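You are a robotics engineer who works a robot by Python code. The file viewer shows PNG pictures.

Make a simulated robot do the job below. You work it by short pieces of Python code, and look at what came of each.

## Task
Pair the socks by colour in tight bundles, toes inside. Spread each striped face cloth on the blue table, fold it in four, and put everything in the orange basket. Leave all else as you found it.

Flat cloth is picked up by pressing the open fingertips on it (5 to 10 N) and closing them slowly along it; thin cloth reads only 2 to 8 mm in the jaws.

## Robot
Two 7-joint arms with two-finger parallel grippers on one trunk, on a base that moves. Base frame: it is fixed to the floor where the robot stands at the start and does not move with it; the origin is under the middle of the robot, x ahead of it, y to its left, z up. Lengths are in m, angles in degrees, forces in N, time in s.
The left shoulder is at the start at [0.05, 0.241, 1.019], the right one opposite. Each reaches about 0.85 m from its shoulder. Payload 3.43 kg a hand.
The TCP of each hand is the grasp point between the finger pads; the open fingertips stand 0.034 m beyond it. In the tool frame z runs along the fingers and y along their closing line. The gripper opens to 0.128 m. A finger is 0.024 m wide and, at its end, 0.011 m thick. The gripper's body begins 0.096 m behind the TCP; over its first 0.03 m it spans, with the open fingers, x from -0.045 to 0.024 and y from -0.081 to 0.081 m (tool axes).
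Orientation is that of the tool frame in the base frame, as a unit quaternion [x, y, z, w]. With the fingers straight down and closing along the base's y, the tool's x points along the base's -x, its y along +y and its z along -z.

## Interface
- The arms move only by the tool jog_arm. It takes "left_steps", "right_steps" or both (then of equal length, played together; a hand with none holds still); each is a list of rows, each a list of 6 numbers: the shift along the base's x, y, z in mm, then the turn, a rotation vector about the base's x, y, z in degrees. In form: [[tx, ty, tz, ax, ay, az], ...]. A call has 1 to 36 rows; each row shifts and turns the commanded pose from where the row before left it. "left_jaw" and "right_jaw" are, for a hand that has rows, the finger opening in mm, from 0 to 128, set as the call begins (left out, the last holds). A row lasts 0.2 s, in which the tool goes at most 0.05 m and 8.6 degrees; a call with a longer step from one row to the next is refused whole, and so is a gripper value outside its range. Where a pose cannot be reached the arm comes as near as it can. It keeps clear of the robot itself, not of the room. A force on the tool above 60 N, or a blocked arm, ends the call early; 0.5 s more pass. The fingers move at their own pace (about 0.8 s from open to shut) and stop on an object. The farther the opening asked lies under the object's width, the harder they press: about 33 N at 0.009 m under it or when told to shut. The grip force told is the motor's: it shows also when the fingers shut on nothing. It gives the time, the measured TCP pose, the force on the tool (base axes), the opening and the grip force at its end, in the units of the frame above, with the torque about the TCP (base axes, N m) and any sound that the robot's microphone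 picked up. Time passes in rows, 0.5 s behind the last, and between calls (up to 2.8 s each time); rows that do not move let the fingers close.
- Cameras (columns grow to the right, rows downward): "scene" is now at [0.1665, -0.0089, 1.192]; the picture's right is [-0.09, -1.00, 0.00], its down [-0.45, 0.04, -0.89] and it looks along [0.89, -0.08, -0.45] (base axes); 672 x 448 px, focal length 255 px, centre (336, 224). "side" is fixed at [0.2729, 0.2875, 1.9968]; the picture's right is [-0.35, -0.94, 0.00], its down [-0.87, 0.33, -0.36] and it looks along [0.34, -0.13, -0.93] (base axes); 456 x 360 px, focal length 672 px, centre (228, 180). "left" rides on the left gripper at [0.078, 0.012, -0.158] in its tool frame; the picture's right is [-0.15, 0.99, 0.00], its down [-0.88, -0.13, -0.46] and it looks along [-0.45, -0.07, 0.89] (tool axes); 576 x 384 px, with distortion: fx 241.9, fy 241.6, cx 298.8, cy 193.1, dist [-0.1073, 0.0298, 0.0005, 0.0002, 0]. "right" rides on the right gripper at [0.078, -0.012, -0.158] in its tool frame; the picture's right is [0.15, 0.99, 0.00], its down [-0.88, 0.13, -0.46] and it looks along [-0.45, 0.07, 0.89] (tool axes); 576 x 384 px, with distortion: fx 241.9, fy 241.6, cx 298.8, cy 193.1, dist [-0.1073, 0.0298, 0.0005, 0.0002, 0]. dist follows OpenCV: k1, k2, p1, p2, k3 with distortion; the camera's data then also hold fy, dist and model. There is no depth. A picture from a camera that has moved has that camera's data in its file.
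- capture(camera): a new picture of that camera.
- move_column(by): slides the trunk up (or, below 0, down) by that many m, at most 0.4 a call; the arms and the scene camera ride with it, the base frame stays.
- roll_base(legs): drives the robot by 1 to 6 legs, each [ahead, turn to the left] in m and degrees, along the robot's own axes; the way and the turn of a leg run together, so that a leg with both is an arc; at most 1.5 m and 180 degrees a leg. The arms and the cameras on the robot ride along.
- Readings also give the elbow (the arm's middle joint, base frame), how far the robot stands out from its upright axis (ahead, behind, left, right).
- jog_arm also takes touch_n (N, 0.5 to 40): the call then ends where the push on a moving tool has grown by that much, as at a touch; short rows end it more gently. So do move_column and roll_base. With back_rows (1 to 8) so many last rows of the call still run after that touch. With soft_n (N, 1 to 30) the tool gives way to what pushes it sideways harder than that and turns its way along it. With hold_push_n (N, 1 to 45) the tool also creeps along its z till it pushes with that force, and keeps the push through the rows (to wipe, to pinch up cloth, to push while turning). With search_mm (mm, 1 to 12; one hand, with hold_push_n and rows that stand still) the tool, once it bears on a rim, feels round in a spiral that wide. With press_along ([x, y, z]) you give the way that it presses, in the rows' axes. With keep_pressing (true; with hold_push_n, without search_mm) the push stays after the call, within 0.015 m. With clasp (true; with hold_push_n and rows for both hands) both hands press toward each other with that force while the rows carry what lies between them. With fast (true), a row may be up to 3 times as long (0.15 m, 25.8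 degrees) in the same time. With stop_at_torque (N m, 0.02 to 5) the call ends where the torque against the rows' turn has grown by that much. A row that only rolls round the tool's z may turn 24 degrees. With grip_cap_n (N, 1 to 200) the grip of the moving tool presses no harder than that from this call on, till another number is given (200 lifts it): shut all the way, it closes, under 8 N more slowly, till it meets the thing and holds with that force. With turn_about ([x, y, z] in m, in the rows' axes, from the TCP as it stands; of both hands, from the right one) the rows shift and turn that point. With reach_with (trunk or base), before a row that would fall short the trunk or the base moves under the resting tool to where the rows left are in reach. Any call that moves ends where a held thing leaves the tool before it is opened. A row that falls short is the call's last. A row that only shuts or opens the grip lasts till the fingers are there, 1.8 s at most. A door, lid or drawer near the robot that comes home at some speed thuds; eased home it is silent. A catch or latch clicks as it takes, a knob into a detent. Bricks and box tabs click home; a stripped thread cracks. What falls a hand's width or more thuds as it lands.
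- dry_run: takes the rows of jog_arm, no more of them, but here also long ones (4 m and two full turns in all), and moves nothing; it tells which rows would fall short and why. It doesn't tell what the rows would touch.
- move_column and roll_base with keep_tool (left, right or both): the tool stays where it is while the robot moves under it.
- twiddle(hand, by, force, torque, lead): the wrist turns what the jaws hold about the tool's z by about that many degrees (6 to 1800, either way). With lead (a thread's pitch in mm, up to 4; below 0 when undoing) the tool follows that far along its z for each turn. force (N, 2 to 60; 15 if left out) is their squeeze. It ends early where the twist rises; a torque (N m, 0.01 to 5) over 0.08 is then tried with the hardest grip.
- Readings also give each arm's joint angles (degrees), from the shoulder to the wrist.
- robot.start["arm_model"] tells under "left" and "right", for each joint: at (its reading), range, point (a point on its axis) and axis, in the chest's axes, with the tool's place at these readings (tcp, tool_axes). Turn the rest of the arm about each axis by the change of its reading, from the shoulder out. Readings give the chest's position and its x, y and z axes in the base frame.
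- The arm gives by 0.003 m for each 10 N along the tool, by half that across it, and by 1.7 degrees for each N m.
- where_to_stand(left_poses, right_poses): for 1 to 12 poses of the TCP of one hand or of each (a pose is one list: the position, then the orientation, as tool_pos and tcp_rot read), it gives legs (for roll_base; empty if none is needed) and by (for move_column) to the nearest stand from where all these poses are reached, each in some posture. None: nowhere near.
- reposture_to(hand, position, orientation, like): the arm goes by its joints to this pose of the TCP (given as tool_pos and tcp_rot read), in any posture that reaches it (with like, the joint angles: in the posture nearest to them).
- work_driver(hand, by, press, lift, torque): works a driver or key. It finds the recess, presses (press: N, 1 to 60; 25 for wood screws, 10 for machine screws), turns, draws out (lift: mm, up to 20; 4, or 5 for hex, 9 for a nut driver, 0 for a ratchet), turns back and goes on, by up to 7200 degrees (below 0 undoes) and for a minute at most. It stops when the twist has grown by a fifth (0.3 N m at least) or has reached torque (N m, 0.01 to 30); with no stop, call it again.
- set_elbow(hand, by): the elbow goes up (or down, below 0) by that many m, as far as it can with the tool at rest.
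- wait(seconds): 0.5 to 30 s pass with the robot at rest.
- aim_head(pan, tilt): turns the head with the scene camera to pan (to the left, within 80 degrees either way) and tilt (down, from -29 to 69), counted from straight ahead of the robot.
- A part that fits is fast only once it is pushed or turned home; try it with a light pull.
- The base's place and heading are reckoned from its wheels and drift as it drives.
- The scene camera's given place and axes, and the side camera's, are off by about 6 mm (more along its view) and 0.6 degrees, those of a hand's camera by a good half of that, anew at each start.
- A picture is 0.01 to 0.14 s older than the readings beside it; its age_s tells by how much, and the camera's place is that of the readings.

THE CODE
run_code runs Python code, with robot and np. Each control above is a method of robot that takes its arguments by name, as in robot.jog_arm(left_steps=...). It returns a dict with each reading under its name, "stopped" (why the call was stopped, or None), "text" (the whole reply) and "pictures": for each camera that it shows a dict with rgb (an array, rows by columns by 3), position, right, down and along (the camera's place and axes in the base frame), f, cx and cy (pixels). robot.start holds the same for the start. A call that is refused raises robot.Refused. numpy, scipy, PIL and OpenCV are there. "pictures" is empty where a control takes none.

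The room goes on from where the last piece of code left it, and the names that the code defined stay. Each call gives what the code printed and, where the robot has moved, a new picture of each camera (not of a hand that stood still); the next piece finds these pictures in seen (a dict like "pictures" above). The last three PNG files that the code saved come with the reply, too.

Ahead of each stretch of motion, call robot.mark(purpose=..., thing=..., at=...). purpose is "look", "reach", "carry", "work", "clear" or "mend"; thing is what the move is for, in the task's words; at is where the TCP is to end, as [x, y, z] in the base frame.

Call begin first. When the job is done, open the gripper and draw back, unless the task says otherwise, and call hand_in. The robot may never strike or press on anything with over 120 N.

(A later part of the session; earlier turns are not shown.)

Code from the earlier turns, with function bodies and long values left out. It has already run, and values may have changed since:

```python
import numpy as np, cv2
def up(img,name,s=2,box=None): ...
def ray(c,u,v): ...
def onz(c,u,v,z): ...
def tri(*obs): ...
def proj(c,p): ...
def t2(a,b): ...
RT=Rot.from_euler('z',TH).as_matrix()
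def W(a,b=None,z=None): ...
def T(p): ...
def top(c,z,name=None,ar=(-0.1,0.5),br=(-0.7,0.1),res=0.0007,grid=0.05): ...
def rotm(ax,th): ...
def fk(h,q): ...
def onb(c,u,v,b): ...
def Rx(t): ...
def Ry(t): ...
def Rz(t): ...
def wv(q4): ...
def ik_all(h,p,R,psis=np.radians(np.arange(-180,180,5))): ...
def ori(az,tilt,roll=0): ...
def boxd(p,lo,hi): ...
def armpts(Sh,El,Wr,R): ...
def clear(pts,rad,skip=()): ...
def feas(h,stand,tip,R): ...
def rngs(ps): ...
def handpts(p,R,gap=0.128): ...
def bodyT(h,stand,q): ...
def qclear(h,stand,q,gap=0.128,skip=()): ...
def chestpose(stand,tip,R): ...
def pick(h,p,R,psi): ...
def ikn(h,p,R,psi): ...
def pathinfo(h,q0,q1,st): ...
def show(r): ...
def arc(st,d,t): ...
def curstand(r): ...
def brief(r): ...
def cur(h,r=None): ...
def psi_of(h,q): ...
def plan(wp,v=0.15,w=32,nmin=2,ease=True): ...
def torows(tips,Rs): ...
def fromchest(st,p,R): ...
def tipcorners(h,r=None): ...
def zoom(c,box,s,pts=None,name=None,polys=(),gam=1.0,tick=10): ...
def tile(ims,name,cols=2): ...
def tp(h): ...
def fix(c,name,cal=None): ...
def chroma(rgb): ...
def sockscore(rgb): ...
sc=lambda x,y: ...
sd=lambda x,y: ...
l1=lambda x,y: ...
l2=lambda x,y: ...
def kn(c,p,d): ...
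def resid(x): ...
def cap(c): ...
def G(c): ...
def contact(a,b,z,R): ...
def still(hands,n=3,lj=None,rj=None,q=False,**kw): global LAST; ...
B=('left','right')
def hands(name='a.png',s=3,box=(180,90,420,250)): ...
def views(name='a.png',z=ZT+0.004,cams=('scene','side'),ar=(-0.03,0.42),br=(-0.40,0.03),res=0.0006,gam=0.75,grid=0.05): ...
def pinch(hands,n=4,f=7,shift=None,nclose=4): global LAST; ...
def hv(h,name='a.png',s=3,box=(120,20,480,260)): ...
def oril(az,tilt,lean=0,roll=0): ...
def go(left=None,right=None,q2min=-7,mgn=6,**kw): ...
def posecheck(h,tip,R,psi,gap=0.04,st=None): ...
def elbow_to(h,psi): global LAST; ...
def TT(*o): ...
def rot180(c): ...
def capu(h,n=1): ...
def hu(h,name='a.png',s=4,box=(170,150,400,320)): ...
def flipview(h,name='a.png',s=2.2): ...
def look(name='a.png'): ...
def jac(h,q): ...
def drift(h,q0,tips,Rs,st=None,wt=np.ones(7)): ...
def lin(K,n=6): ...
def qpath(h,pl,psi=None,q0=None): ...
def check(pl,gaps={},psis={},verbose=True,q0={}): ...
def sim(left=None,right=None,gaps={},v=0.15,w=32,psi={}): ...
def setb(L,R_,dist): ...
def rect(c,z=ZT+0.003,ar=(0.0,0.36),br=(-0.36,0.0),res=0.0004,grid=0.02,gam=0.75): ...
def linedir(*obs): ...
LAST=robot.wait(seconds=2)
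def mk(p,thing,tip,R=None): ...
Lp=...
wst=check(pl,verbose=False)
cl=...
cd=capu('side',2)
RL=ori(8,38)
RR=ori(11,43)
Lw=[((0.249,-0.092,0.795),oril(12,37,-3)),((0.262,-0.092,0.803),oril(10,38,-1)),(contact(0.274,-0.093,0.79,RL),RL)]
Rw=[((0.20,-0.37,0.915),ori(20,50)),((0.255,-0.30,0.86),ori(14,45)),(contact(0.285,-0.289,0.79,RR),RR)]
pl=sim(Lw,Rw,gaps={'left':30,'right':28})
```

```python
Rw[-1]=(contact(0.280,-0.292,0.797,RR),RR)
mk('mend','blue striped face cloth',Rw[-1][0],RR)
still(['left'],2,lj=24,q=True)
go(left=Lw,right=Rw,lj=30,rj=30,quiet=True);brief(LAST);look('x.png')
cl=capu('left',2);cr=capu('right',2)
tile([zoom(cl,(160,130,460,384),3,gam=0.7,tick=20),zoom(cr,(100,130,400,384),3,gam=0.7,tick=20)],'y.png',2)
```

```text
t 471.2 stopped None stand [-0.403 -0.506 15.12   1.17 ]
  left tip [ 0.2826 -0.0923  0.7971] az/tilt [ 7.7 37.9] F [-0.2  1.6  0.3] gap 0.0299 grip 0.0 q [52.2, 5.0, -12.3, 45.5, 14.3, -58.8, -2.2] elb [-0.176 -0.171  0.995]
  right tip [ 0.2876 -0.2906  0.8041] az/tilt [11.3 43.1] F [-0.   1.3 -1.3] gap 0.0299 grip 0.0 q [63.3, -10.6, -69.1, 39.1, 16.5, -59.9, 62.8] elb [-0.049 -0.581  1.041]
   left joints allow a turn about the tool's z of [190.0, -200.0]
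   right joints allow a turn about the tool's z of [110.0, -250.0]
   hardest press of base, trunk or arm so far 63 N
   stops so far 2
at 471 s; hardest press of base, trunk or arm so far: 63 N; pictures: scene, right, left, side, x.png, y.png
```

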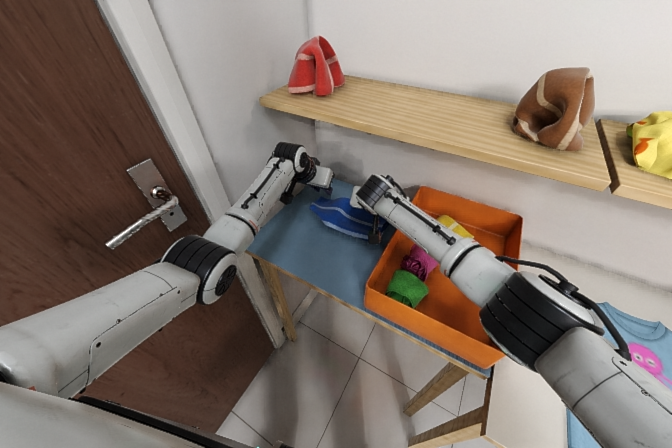

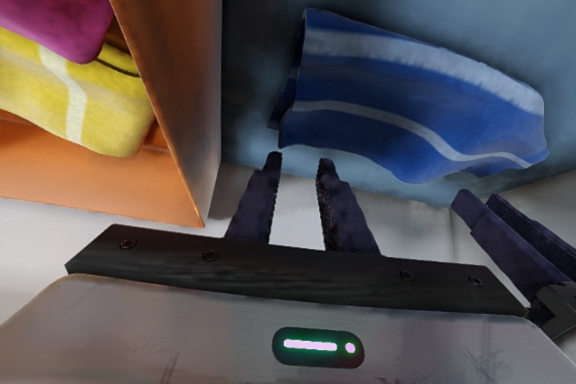

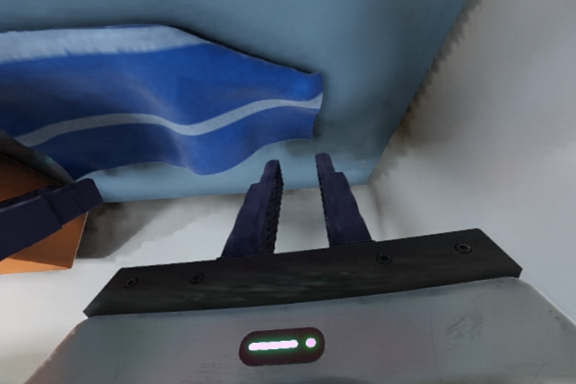

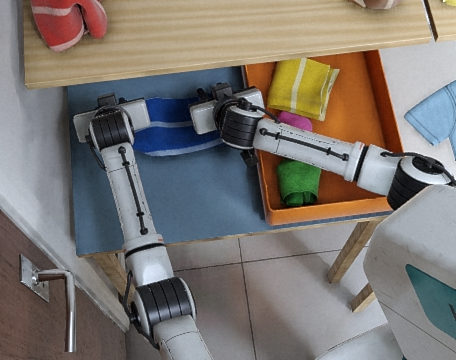

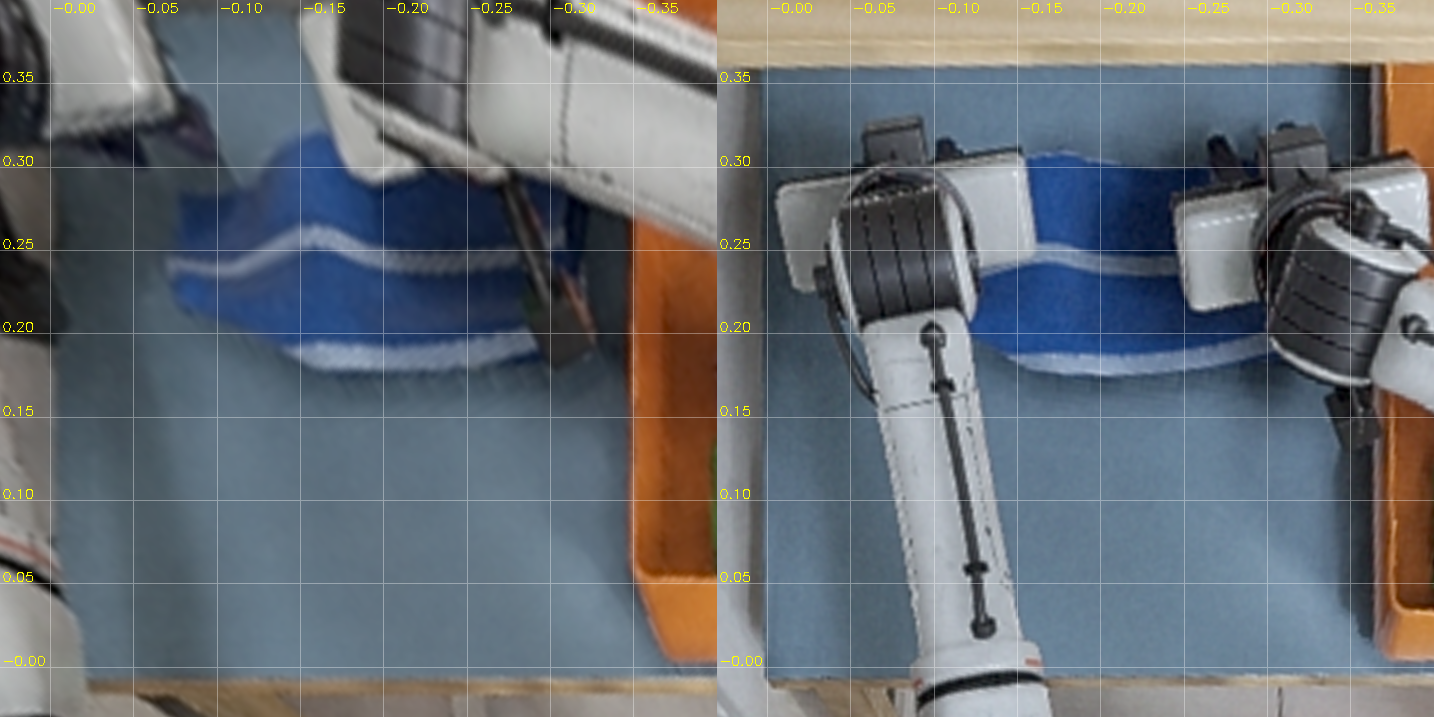

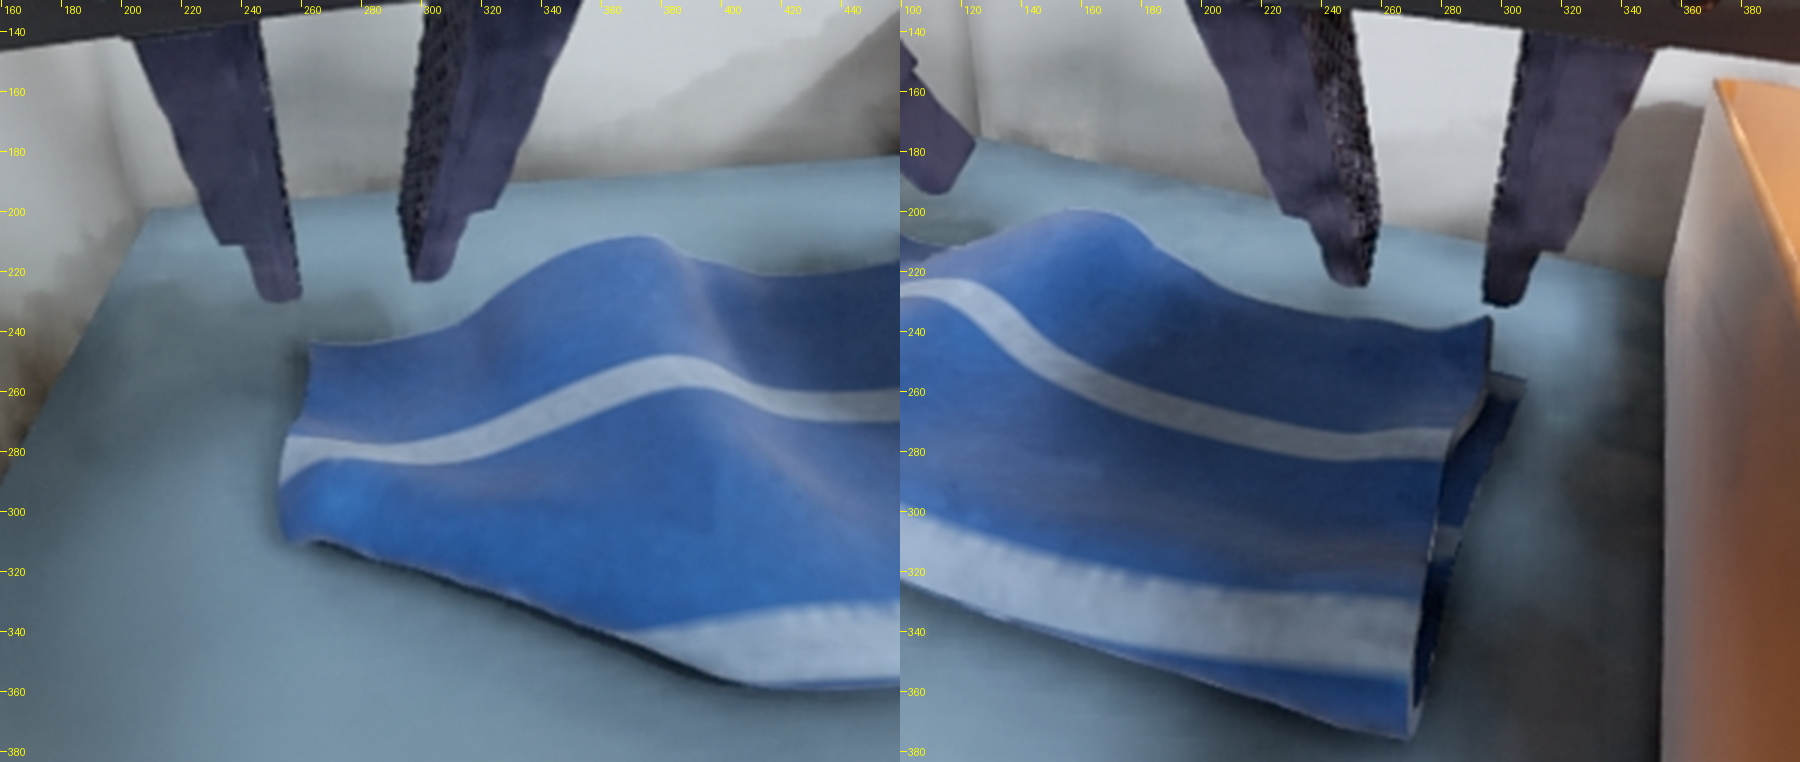

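```python
print(T(onz(cl,263,243,0.765)).round(4),T(onz(cl,255,278,0.768)).round(4))
print(TT((cr,296,234),(cd,219,91)), T(onz(cr,308,257,0.763)).round(4))
for z in (0.77,0.775,0.78): print(z,T(onz(cr,296,234,z)).round(4),T(onz(cr,283,273,z)).round(4),T(onz(cr,275,238,z)).round(4))
print(TT((cr,283,273),(cd,221.5,118)))
```

```text
[ 0.2854 -0.0777  0.765 ] [ 0.2393 -0.0754  0.768 ]
(array([ 0.2945, -0.3082,  0.7863]), [0.0008, 0.0008]) [ 0.2981 -0.3209  0.763 ]
0.77 [ 0.3223 -0.3032  0.77  ] [ 0.2584 -0.3071  0.77  ] [ 0.3055 -0.2859  0.77  ]
0.775 [ 0.3136 -0.3045  0.775 ] [ 0.2523 -0.3082  0.775 ] [ 0.2974 -0.2879  0.775 ]
0.78 [ 0.3049 -0.3058  0.78  ] [ 0.2462 -0.3093  0.78  ] [ 0.2894 -0.2899  0.78  ]
(array([ 0.2331, -0.309 ,  0.7893]), [0.0029, 0.0029])
at 471 s; hardest press of base, trunk or arm so far: 63 N; pictures: none, as the robot has not moved
```

```python
tl=contact(0.275,-0.0855,0.7635,RL);tr=contact(0.281,-0.298,0.7685,RR)
go(left=[(tl,RL)],right=[(tr,RR)],v=0.08)
pinch(['left'],n=3,f=7,shift={'left':-0.011*RL[:,1]},nclose=6)
cl=capu('left',1);cr=capu('right',2)
tile([zoom(cl,(160,130,460,330),3,gam=0.7,tick=20),zoom(cr,(180,160,380,300),4.5,gam=0.6,tick=20)],'y.png',2)
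```

```text
chk left rows 3 psi 13>13 arm 0.030 handle@3 hand 0.025 wall@3 joint (27.9, 'q2', 3) q2min 5 qend [ 53.   5. -12.  39.  15. -53.  -4.]
  chk right rows 3 psi 57>57 arm 0.038 bL@3 hand 0.003 bL@3 joint (11.2, 'q2', 3) q2min -12 qend [ 62. -12. -70.  34.  15. -56.  63.]
  hands apart 0.042
t 472.3 stopped None stand [-0.403 -0.506 15.12   1.17 ]
  left tip [ 0.283  -0.0841  0.7704] az/tilt [ 8.1 38.3] F [-0.   1.4  3.9] gap 0.0299 grip 0.1 q [52.2, 5.0, -12.0, 39.9, 15.1, -52.9, -4.1] elb [-0.176 -0.171  0.996]
  right tip [ 0.2888 -0.2966  0.7764] az/tilt [11.  43.3] F [-1.2  1.3  0.7] gap 0.0299 grip 0.2 q [61.4, -11.7, -69.8, 34.8, 14.6, -55.7, 63.6] elb [-0.056 -0.577  1.032]
   left joints allow a turn about the tool's z of [190.0, -200.0]
   right joints allow a turn about the tool's z of [100.0, -250.0]
   hardest press of base, trunk or arm so far 63 N
   stops so far 2
  psi [13, 57]
pressed [('left', array([ 0.283 , -0.0841,  0.7697]), 6.8)]
t 474.4 stopped None stand [-0.404 -0.506 15.12   1.17 ]
  left tip [ 0.2856 -0.0949  0.77  ] az/tilt [ 8.1 38.4] F [1.6 4.1 8.6] gap 0.0027 grip 32.6 q [52.2, 4.0, -12.5, 39.8, 13.8, -52.7, -2.5] elb [-0.175 -0.176  0.995]
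  right tip [ 0.2885 -0.2966  0.7764] az/tilt [10.8 43.3] F [0.3 1.3 0.5] gap 0.0299 grip 0.1 q [61.4, -11.9, -69.8, 34.5, 14.6, -55.6, 63.6] elb [-0.056 -0.576  1.033]
   left joints allow a turn about the tool's z of [190.0, -200.0]
   hardest press of base, trunk or arm so far 63 N
   stops so far 2
at 474 s; hardest press of base, trunk or arm so far: 63 N; pictures: scene, right, left, side, y.png
```

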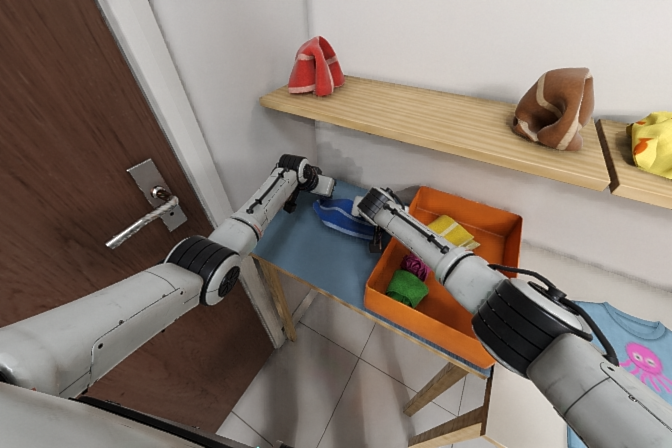

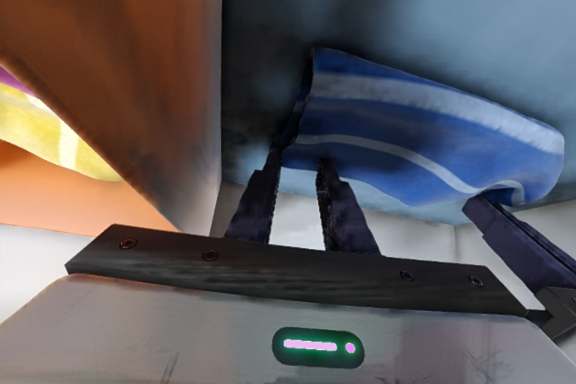

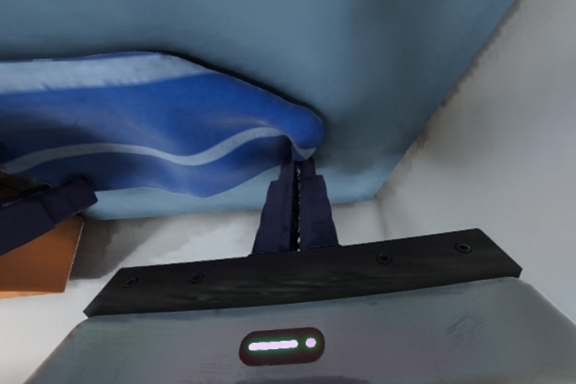

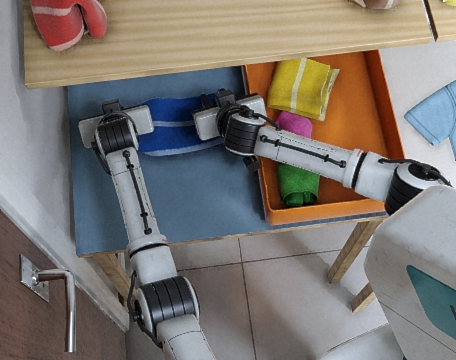

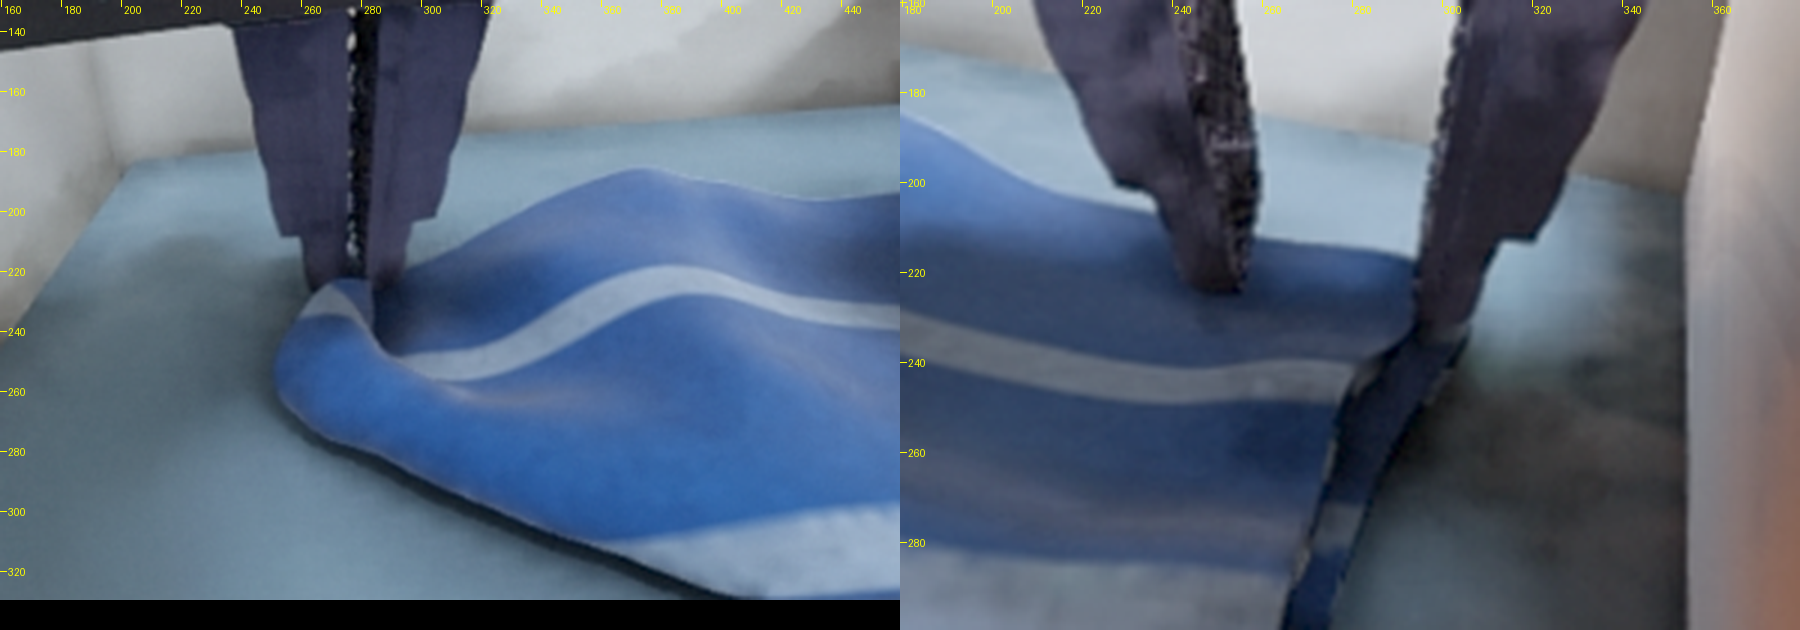

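```python
d=RT@(0.008*RR[:,1]+np.array([0,0,-0.002]))*1000
LAST=robot.jog_arm(right_steps=[[float(x) for x in np.r_[d*k,0,0,0]] for k in (0.3,0.4,0.3)]+[[0]*6]*3,right_jaw=0);brief(LAST)
cr=capu('right',2);zoom(cr,(180,160,380,300),4.5,gam=0.6,tick=20,name='y.png')
```

```text
t 476.1 stopped None stand [-0.404 -0.506 15.12   1.17 ]
  left tip [ 0.2855 -0.095   0.7701] az/tilt [ 8.1 38.4] F [2.2 3.9 7.9] gap 0.0027 grip 32.7 q [52.2, 4.0, -12.5, 39.8, 13.8, -52.7, -2.5] elb [-0.175 -0.176  0.995]
  right tip [ 0.2866 -0.2883  0.7749] az/tilt [10.9 43.4] F [1.1 1.1 0.7] gap 0.0037 grip 33.4 q [61.9, -14.3, -69.7, 30.7, 14.3, -54.0, 63.6] elb [-0.061 -0.565  1.036]
   right joints allow a turn about the tool's z of [50.0, -250.0]
   hardest press of base, trunk or arm so far 63 N
   stops so far 2
at 476 s; hardest press of base, trunk or arm so far: 63 N; pictures: scene, right, side, y.png
```

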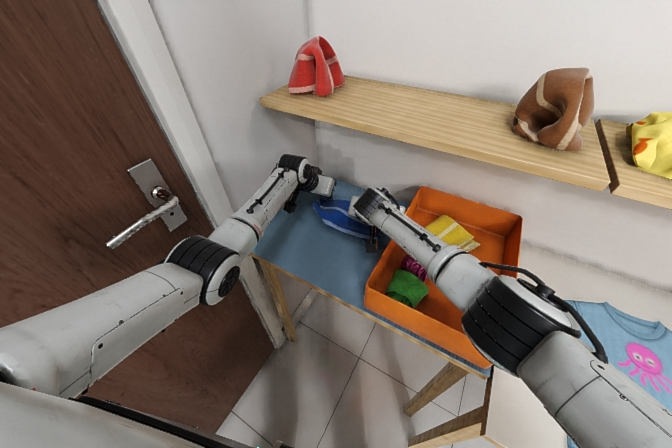

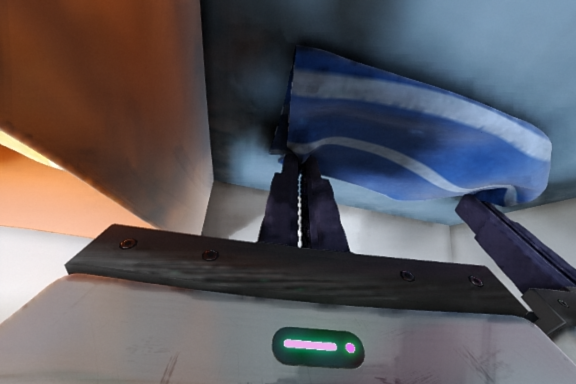

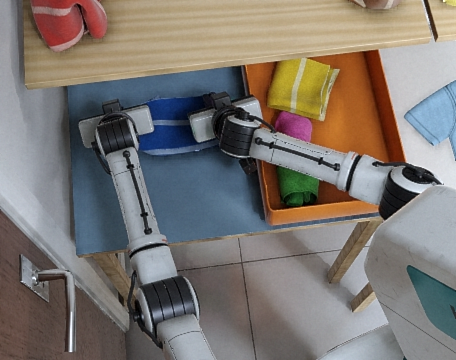

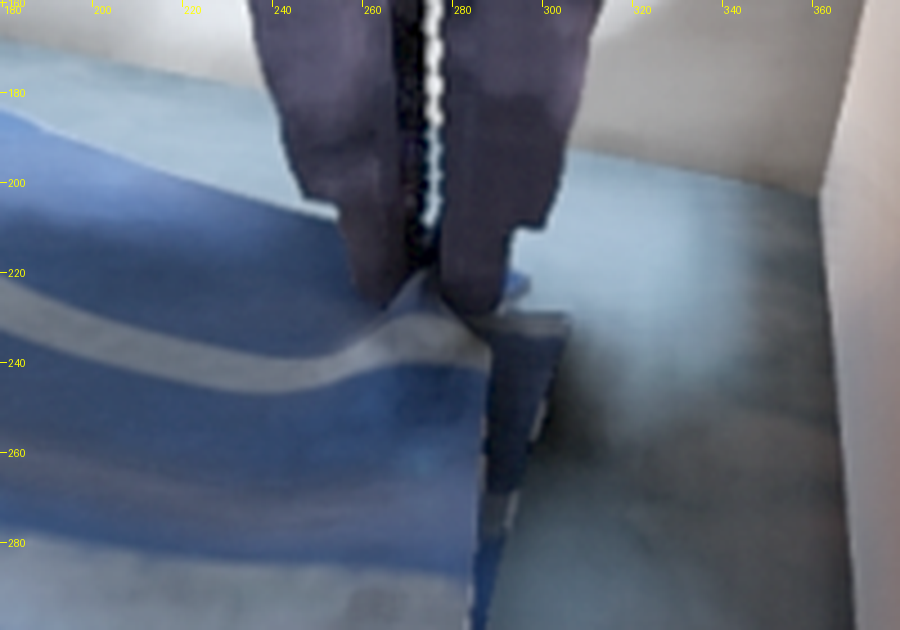

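```python
Lp=[(0.272,-0.096,0.818),(0.235,-0.10,0.91),(0.20,-0.104,1.027)]
Rp=setb(Lp,[(0.272,0,0.818),(0.235,0,0.908),(0.20,0,1.023)],0.200)
Lw=list(zip(Lp,[ori(8,43),ori(9,55),ori(10,68)]));Rw=list(zip(Rp,[ori(13,47),ori(17,58),ori(22,70)]))
pl=sim(Lw,Rw);wst=check(pl,verbose=False)
if min(wst.values())>0.008:
    mk('mend','blue striped face cloth',Lw[-1][0],Lw[-1][1])
    go(left=Lw,right=Rw,v=0.15,hold=2,quiet=True);brief(LAST)
    cs=capu('scene',1);cl=capu('left');cr=capu('right')
    tile([zoom(cs,(260,110,420,290),5,gam=0.7,tick=20),zoom(cl,(176,100,576,384),2.2,gam=0.7,tick=40)],'x.png',2)
```

```text
chk left rows 11 psi 13>13 arm 0.031 handle@11 hand 0.020 shelf@11 joint (27.0, 'q2', 0) q2min 4 qend [ 32.  12.  -7. 108.  11. -70.   7.]
  chk right rows 11 psi 57>63 arm 0.041 bL@0 hand 0.009 bL@1 joint (8.6, 'q2', 0) q2min -14 qend [ 64.  11. -72. 101.  -0. -83.  70.]
  hands apart 0.034
t 478.9 stopped None stand [-0.403 -0.506 15.12   1.17 ]
  left tip [ 0.1982 -0.1038  1.0218] az/tilt [10.1 67.6] F [0.3 4.9 2.6] gap 0.0027 grip 31.9 q [30.8, 11.9, -6.8, 108.3, 10.6, -69.7, 6.8] elb [-0.267 -0.155  0.92 ]
  right tip [ 0.2011 -0.3046  1.0221] az/tilt [21.9 70. ] F [-0.8  1.9 -3.8] gap 0.0034 grip 33.0 q [65.7, 11.2, -74.2, 100.9, 0.7, -82.9, 72.3] elb [-0.009 -0.692  1.049]
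   left joints allow a turn about the tool's z of [290.0, -80.0]
   right joints allow a turn about the tool's z of [140.0, -250.0]
   hardest press of base, trunk or arm so far 63 N
   stops so far 2
at 481 s; hardest press of base, trunk or arm so far: 63 N; pictures: scene, right, left, side, x.png
```

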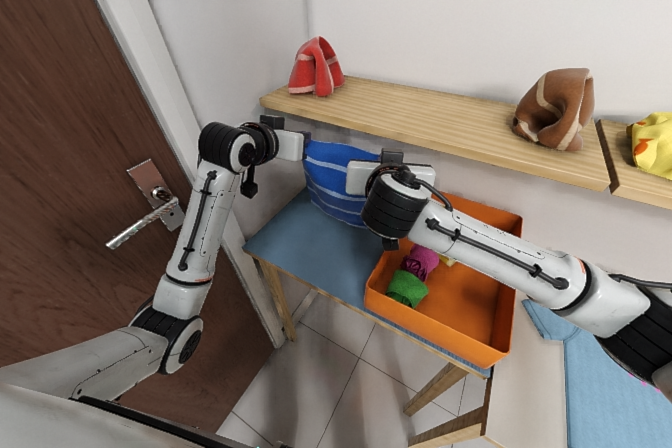

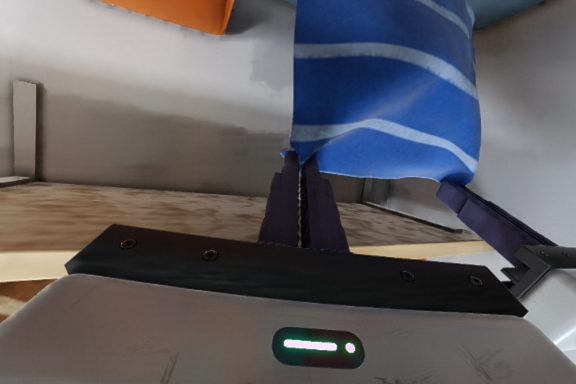

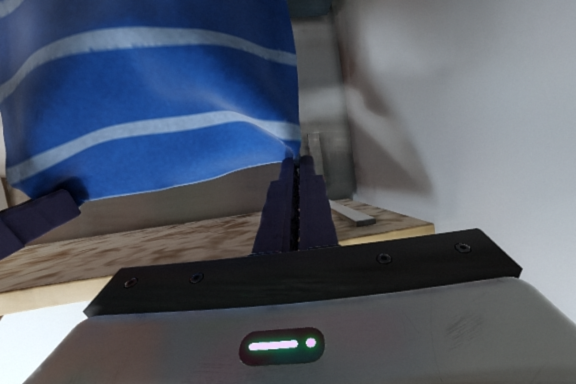

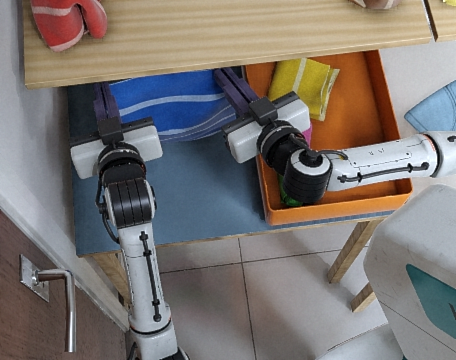

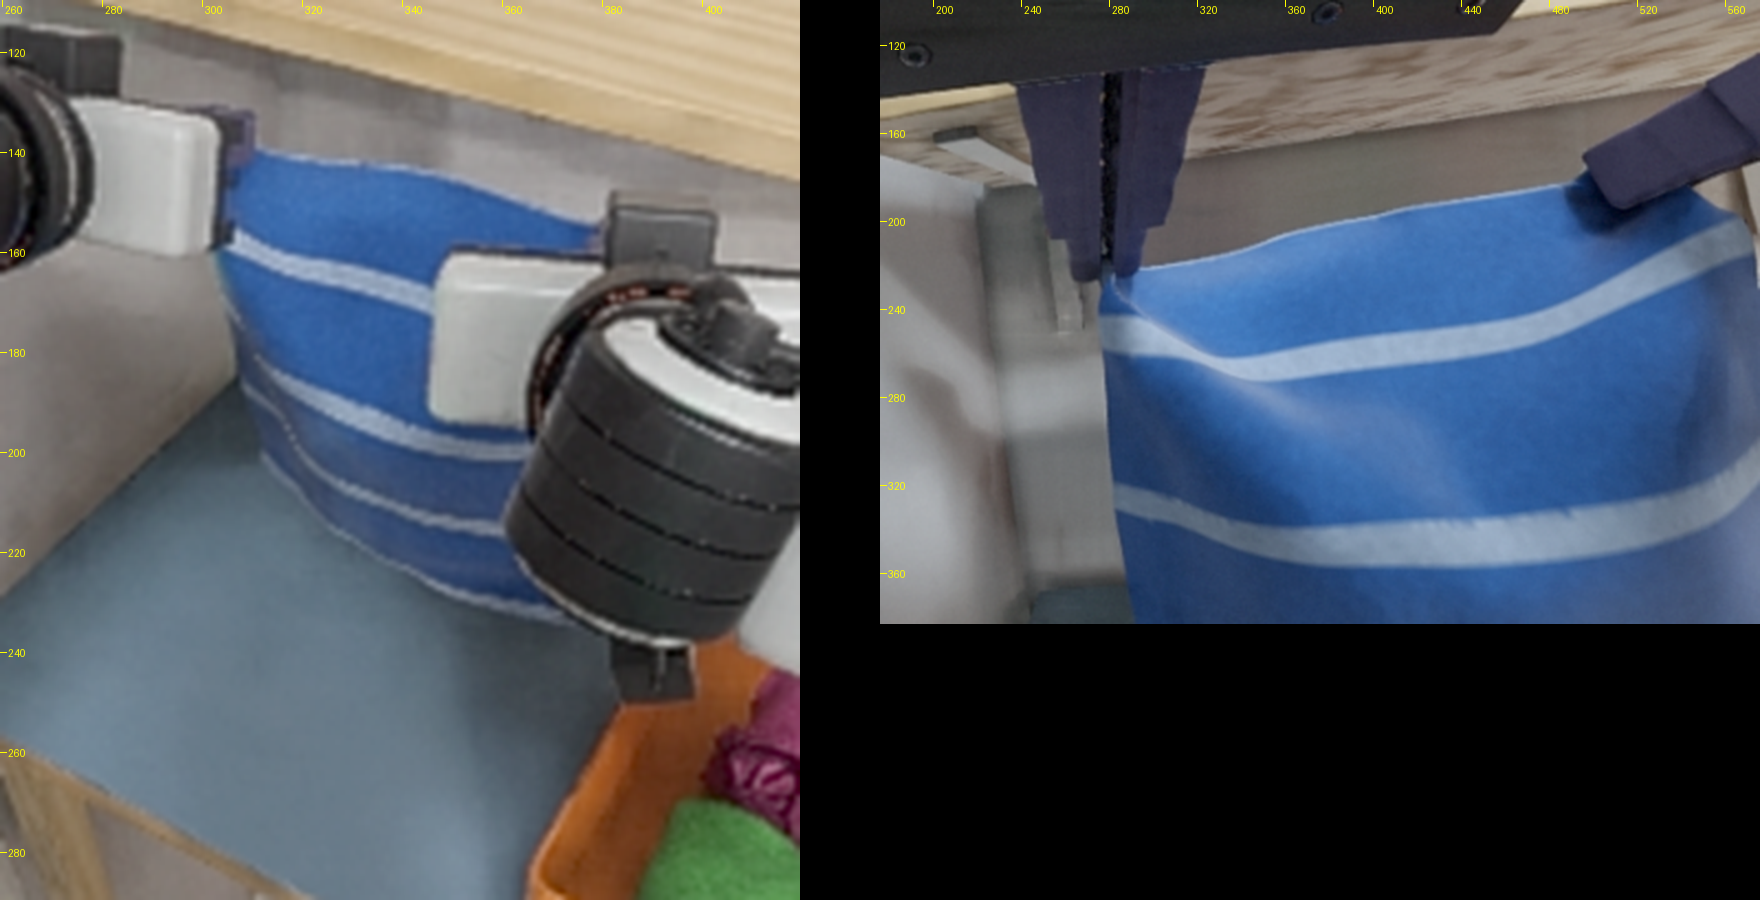

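```python
cd=capu('side',2);print(TT((cs,340,226),(cd,172,140)))
Lp=[(0.192,-0.104,1.0),(0.162,-0.105,0.957),(0.112,-0.106,0.905),(0.082,-0.106,0.873)]
Rp=setb(Lp,[(p[0],0,p[2]) for p in Lp],0.201)
Lw=list(zip(Lp,[ori(10,66),ori(12,60),ori(15,54),ori(17,50)]));Rw=list(zip(Rp,[ori(21,68),ori(19,62),ori(16,54),ori(14,48)]))
pl=sim(Lw,Rw,v=0.12);wst=check(pl,verbose=False)
if min(wst.values())>0.01:
    mk('work','blue striped face cloth',Lw[-1][0],Lw[-1][1])
    go(left=Lw,right=Rw,v=0.12,hold=0,quiet=True);brief(LAST);look('x.png')
```

```text
(array([ 0.2073, -0.1994,  0.7572]), [0.0042, 0.0042])
  chk left rows 10 psi 14>14 arm 0.031 handle@0 hand 0.020 handle@10 joint (23.9, 'q4', 10) q2min 12 qend [ 10.  13.  -6. 120.   5. -80.  13.]
  chk right rows 10 psi 65>55 arm 0.078 bF@10 hand 0.023 shelf@0 joint (14.7, 'q6', 10) q2min 0 qend [  53.    0.  -78.   99.    5. -100.   79.]
  hands apart 0.027
t 484.5 stopped None stand [-0.403 -0.506 15.12   1.169]
  left tip [ 0.0821 -0.1058  0.8733] az/tilt [17.1 50.2] F [0.4 1.8 2.2] gap 0.0024 grip 31.9 q [10.6, 12.7, -5.7, 120.3, 4.6, -79.8, 12.7] elb [-0.363 -0.176  0.875]
  right tip [ 0.0813 -0.3072  0.8722] az/tilt [13.8 47.9] F [0.6 0.9 0. ] gap 0.0034 grip 32.6 q [53.7, 0.3, -78.0, 98.9, 5.7, -100.7, 79.4] elb [-0.053 -0.642  0.988]
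   left joints allow a turn about the tool's z of [290.0, -40.0]
   right joints allow a turn about the tool's z of [120.0, -270.0]
   hardest press of base, trunk or arm so far 63 N
   stops so far 2
at 485 s; hardest press of base, trunk or arm so far: 63 N; pictures: scene, right, left, side, x.png
```

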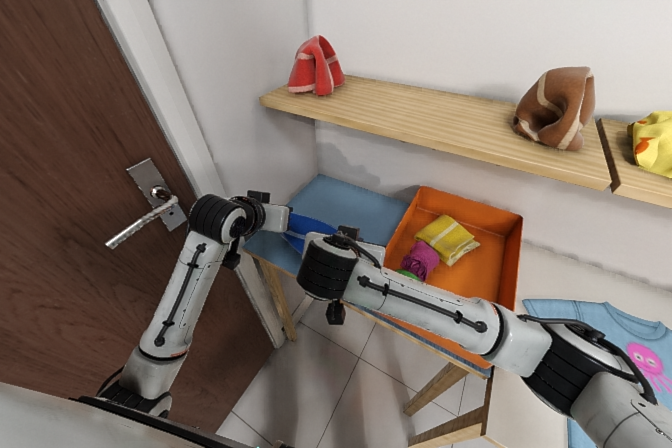

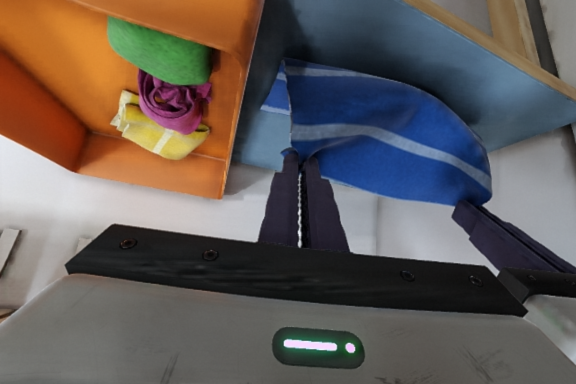

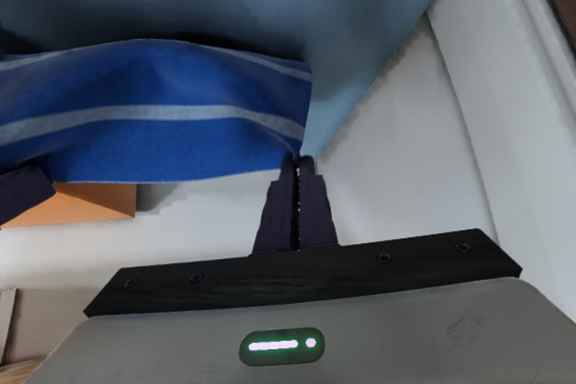

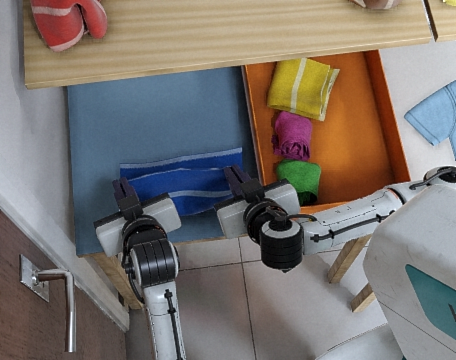

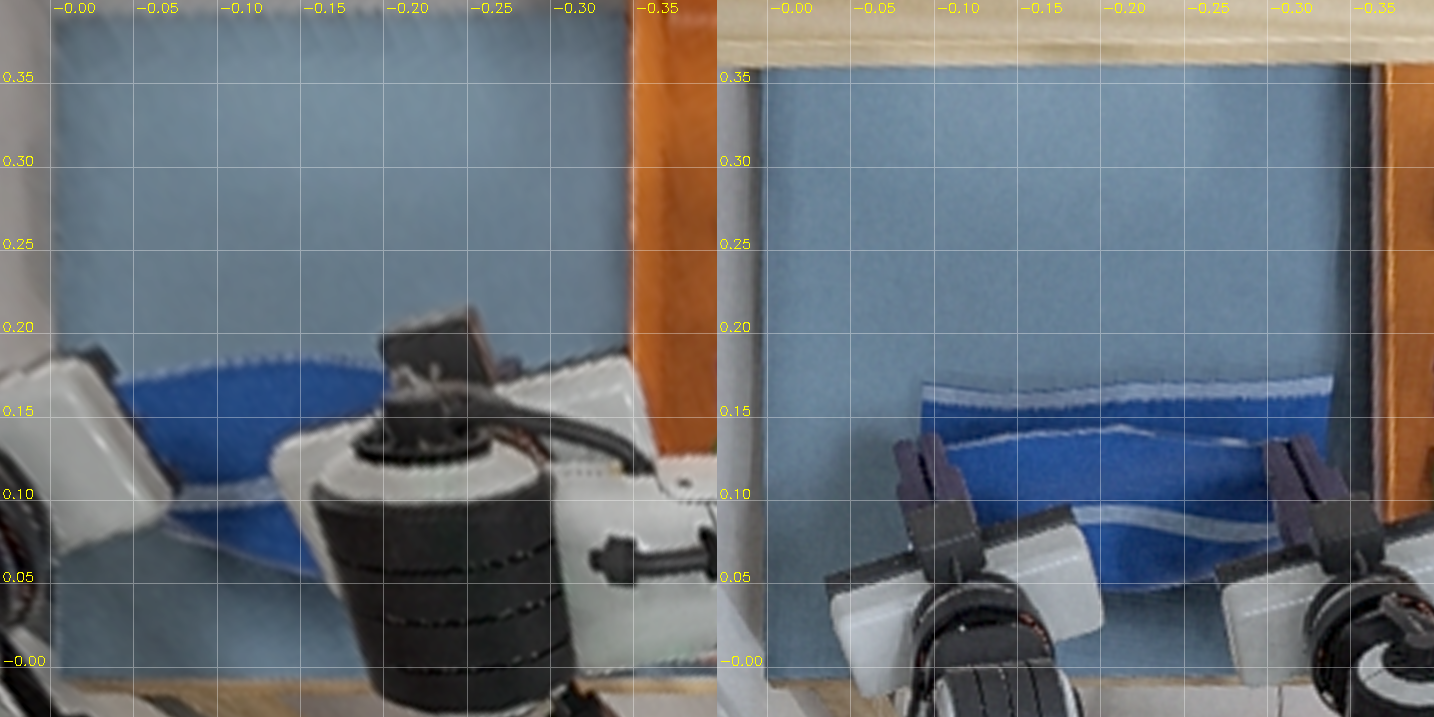

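```python
Lp=[(0.116,-0.107,0.848),(0.152,-0.108,0.812),(0.171,-0.108,0.778)]
Rp=[(0.113,-0.309,0.847),(0.146,-0.310,0.812),(0.163,-0.311,0.778)]
Lw=list(zip(Lp,[ori(14,46),ori(11,41),ori(9,38)]));Rw=list(zip(Rp,[ori(12,45),ori(9,41),ori(7,38)]))
pl=sim(Lw,Rw,v=0.11,gaps={'left':24,'right':24});wst=check(pl,verbose=False)
if min(wst.values())>0.005:
    mk('work','blue striped face cloth',Lw[-1][0],Lw[-1][1])
    go(left=Lw,right=Rw,v=0.11,hold=0,quiet=True);brief(LAST);look('x.png')
    cl=capu('left',2);cr=capu('right',2)
    tile([zoom(cl,(160,130,460,384),3,gam=0.7,tick=20),zoom(cr,(100,130,400,384),3,gam=0.7,tick=20)],'y.png',2)
```

```text
chk left rows 8 psi 14>15 arm 0.041 handle@8 hand 0.020 handle@0 joint (23.7, 'q4', 0) q2min 11 qend [ 27.  11. -10.  85.  13. -72.   3.]
  chk right rows 8 psi 55>53 arm 0.048 bL@8 hand 0.012 bL@8 joint (14.3, 'q6', 0) q2min -3 qend [ 53.  -3. -73.  71.  12. -83.  76.]
  hands apart 0.026
t 486.5 stopped None stand [-0.403 -0.505 15.12   1.169]
  left tip [ 0.1712 -0.1086  0.7782] az/tilt [ 9.4 38.1] F [ 0.5 -0.3  2.2] gap 0.0024 grip 31.0 q [27.2, 10.5, -10.3, 84.9, 12.3, -71.9, 3.8] elb [-0.281 -0.167  0.906]
  right tip [ 0.1634 -0.3103  0.7787] az/tilt [ 7.4 38. ] F [-0.1  0.4  0.1] gap 0.0034 grip 32.8 q [53.0, -2.8, -72.7, 70.8, 12.3, -82.9, 76.1] elb [-0.06  -0.626  0.988]
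   left joints allow a turn about the tool's z of [270.0, -110.0]
   right joints allow a turn about the tool's z of [120.0, -280.0]
   hardest press of base, trunk or arm so far 63 N
   stops so far 2
at 487 s; hardest press of base, trunk or arm so far: 63 N; pictures: scene, right, left, side, x.png, y.png
```

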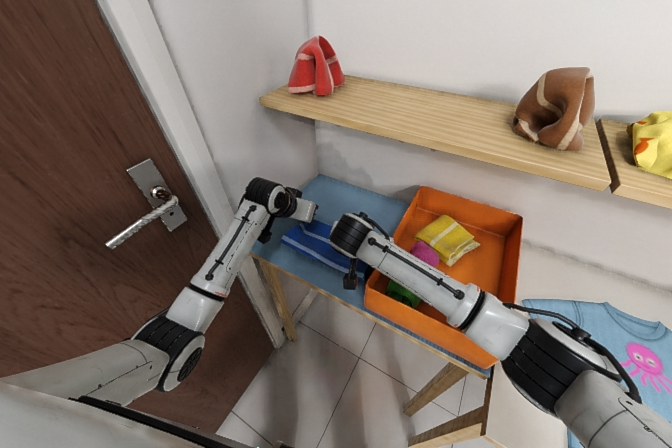

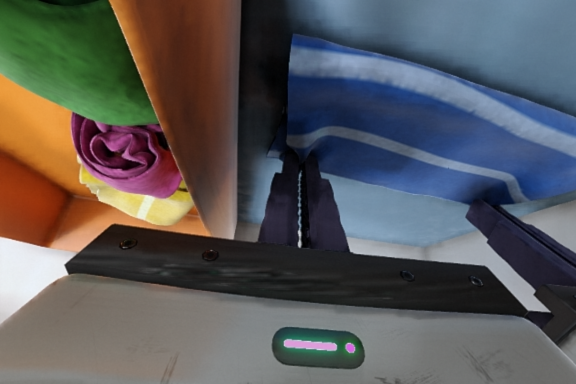

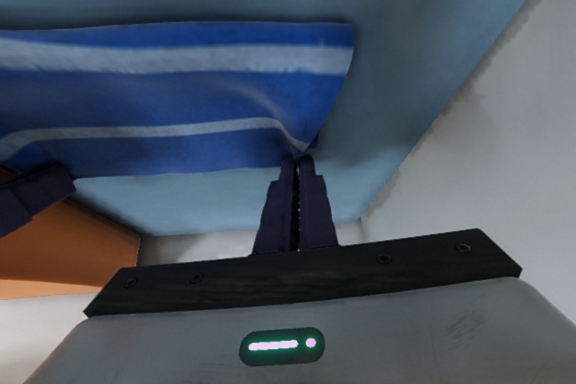

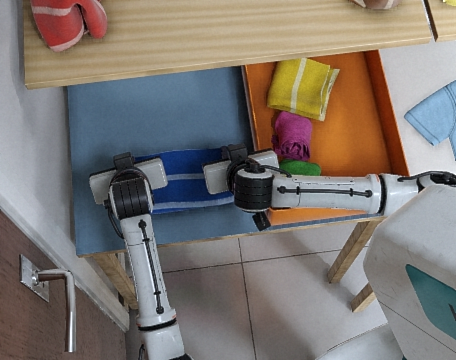

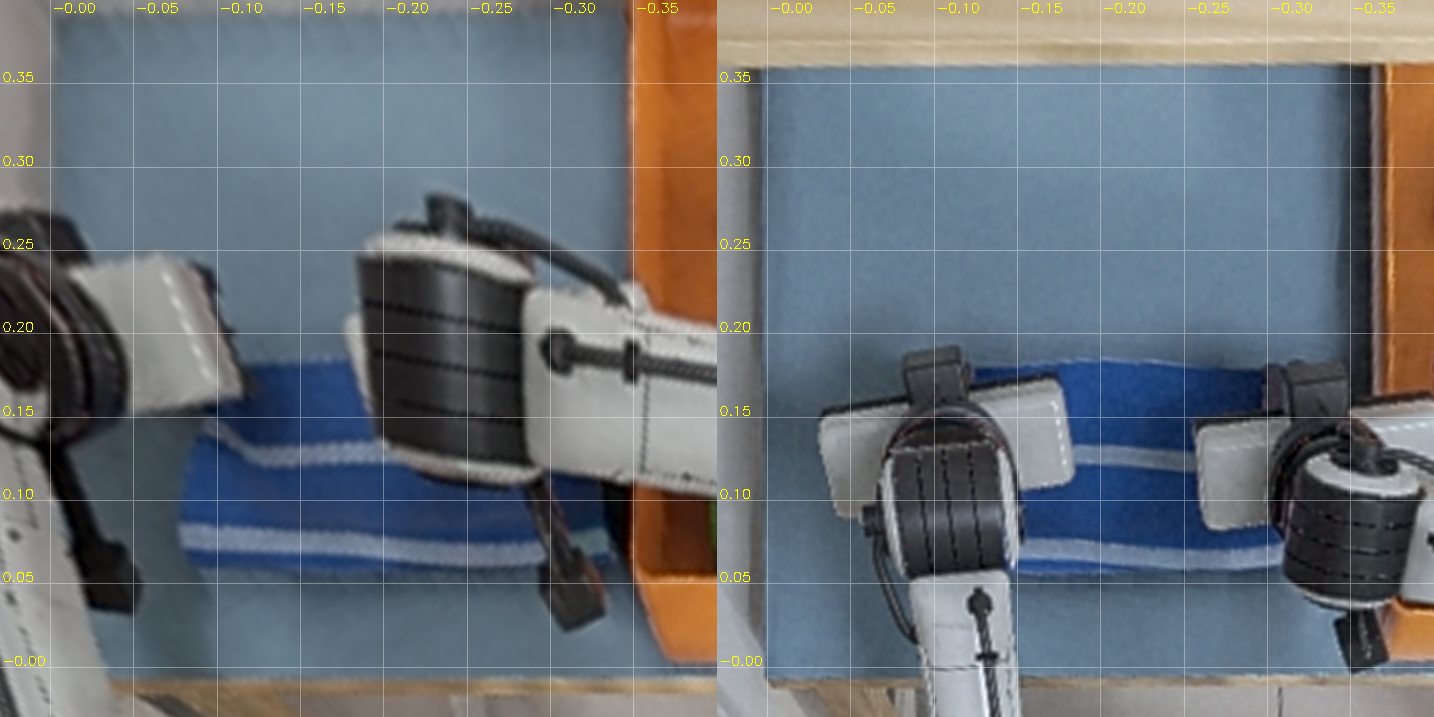

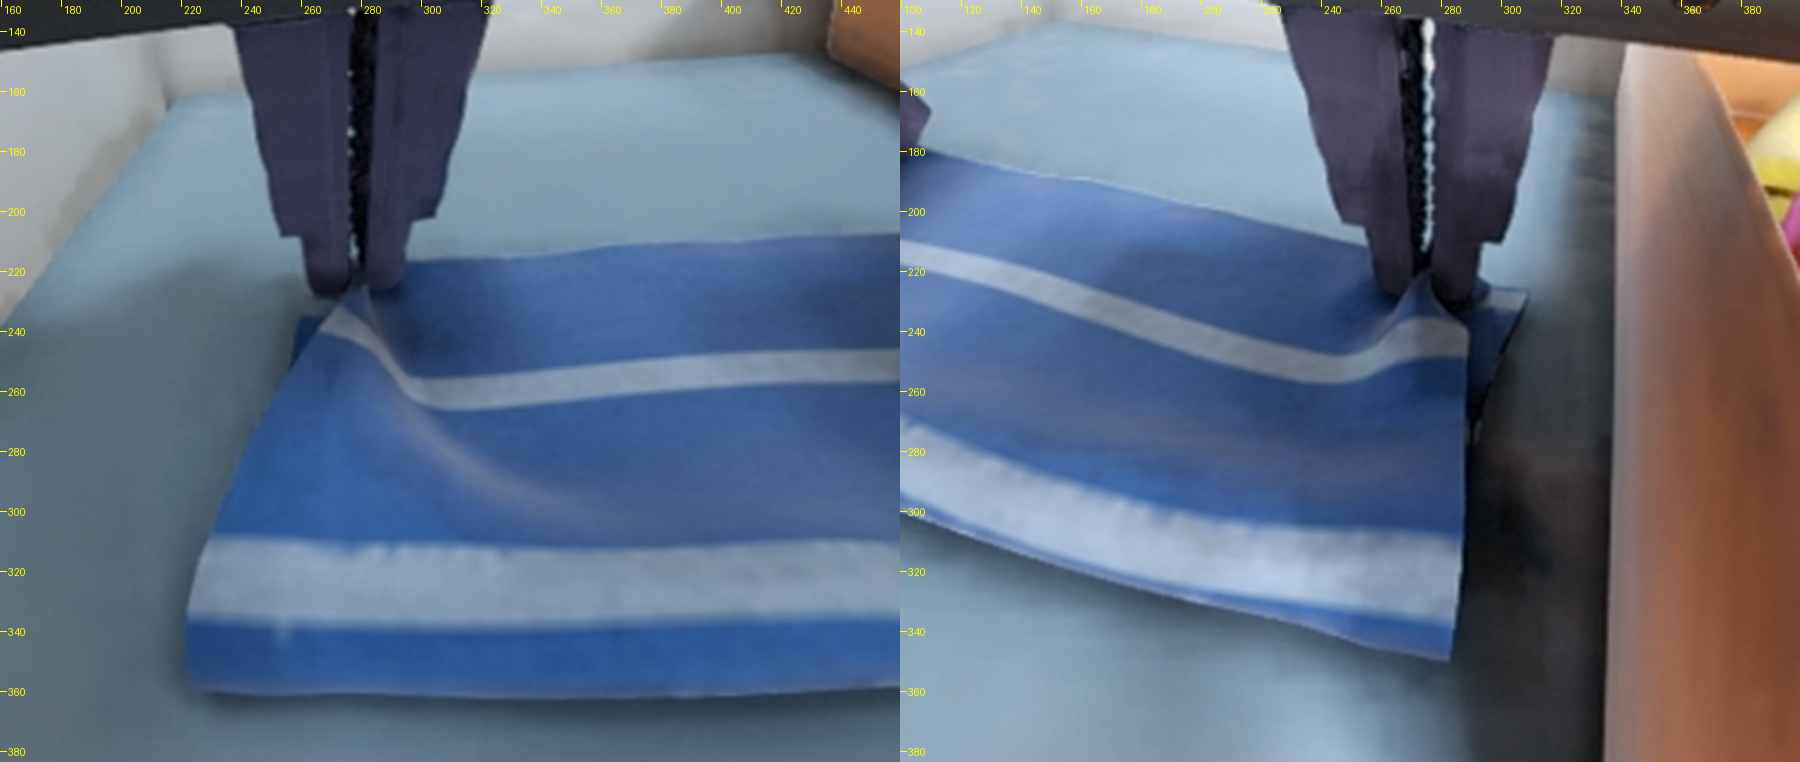

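```python
RL=oril(17,27,-6)
Lw=[((0.163,-0.108,0.80),ori(10,37)),((0.145,-0.106,0.815),oril(13,33,-3)),(contact(0.116,-0.104,0.80,RL),RL)]
Rw=[((0.156,-0.311,0.802),ori(7,38)),((0.135,-0.33,0.885),ori(13,46)),((0.13,-0.46,0.93),ori(24,54))]
pl=sim(Lw,Rw,gaps={'left':44,'right':26});wst=check(pl,{'left':44,'right':26},verbose=False);print(wst)
if min(wst.values())>0.005:
    mk('clear','blue striped face cloth',Lw[-1][0],Lw[-1][1])
    still(B,2,lj=22,rj=22,q=True)
    go(left=Lw,right=Rw,lj=44,rj=26,quiet=True);brief(LAST);look('x.png')
    cl=capu('left',2)
    zoom(cl,(130,100,560,384),3,gam=0.7,tick=20,name='y.png')
```

```text
chk left rows 10 psi 15>13 arm 0.020 handle@10 hand 0.032 wall@10 joint (23.7, 'q6', 10) q2min 10 qend [ 30.  11.  -5.  90.  16. -91.  10.]
  chk right rows 10 psi 53>65 arm 0.048 bL@0 hand 0.012 bL@0 joint (14.2, 'q4', 10) q2min -3 qend [ 52.  38. -69. 130.  14. -87.  68.]
  hands apart 0.035
{'left': 0.020231256536600788, 'right': 0.011857444511277775}
t 490.0 stopped None stand [-0.403 -0.505 15.126  1.169]
  left tip [ 0.1246 -0.1001  0.8043] az/tilt [ 5.9 28. ] F [0.5 3.  2.8] gap 0.0435 grip 0.0 q [30.0, 11.0, -5.5, 90.1, 15.5, -91.0, 9.8] elb [-0.269 -0.16   0.915]
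  right tip [ 0.13   -0.4602  0.9302] az/tilt [23.7 53.8] F [-0.4  1.7 -1.2] gap 0.0255 grip 0.1 q [53.0, 37.7, -69.1, 129.7, 14.1, -87.0, 69.0] elb [-0.044 -0.839  1.02 ]
   left joints allow a turn about the tool's z of [220.0, -120.0]
   right joints allow a turn about the tool's z of [160.0, -310.0]
   hardest press of base, trunk or arm so far 63 N
   stops so far 2
at 490 s; hardest press of base, trunk or arm so far: 63 N; pictures: scene, right, left, side, x.png, y.png
```

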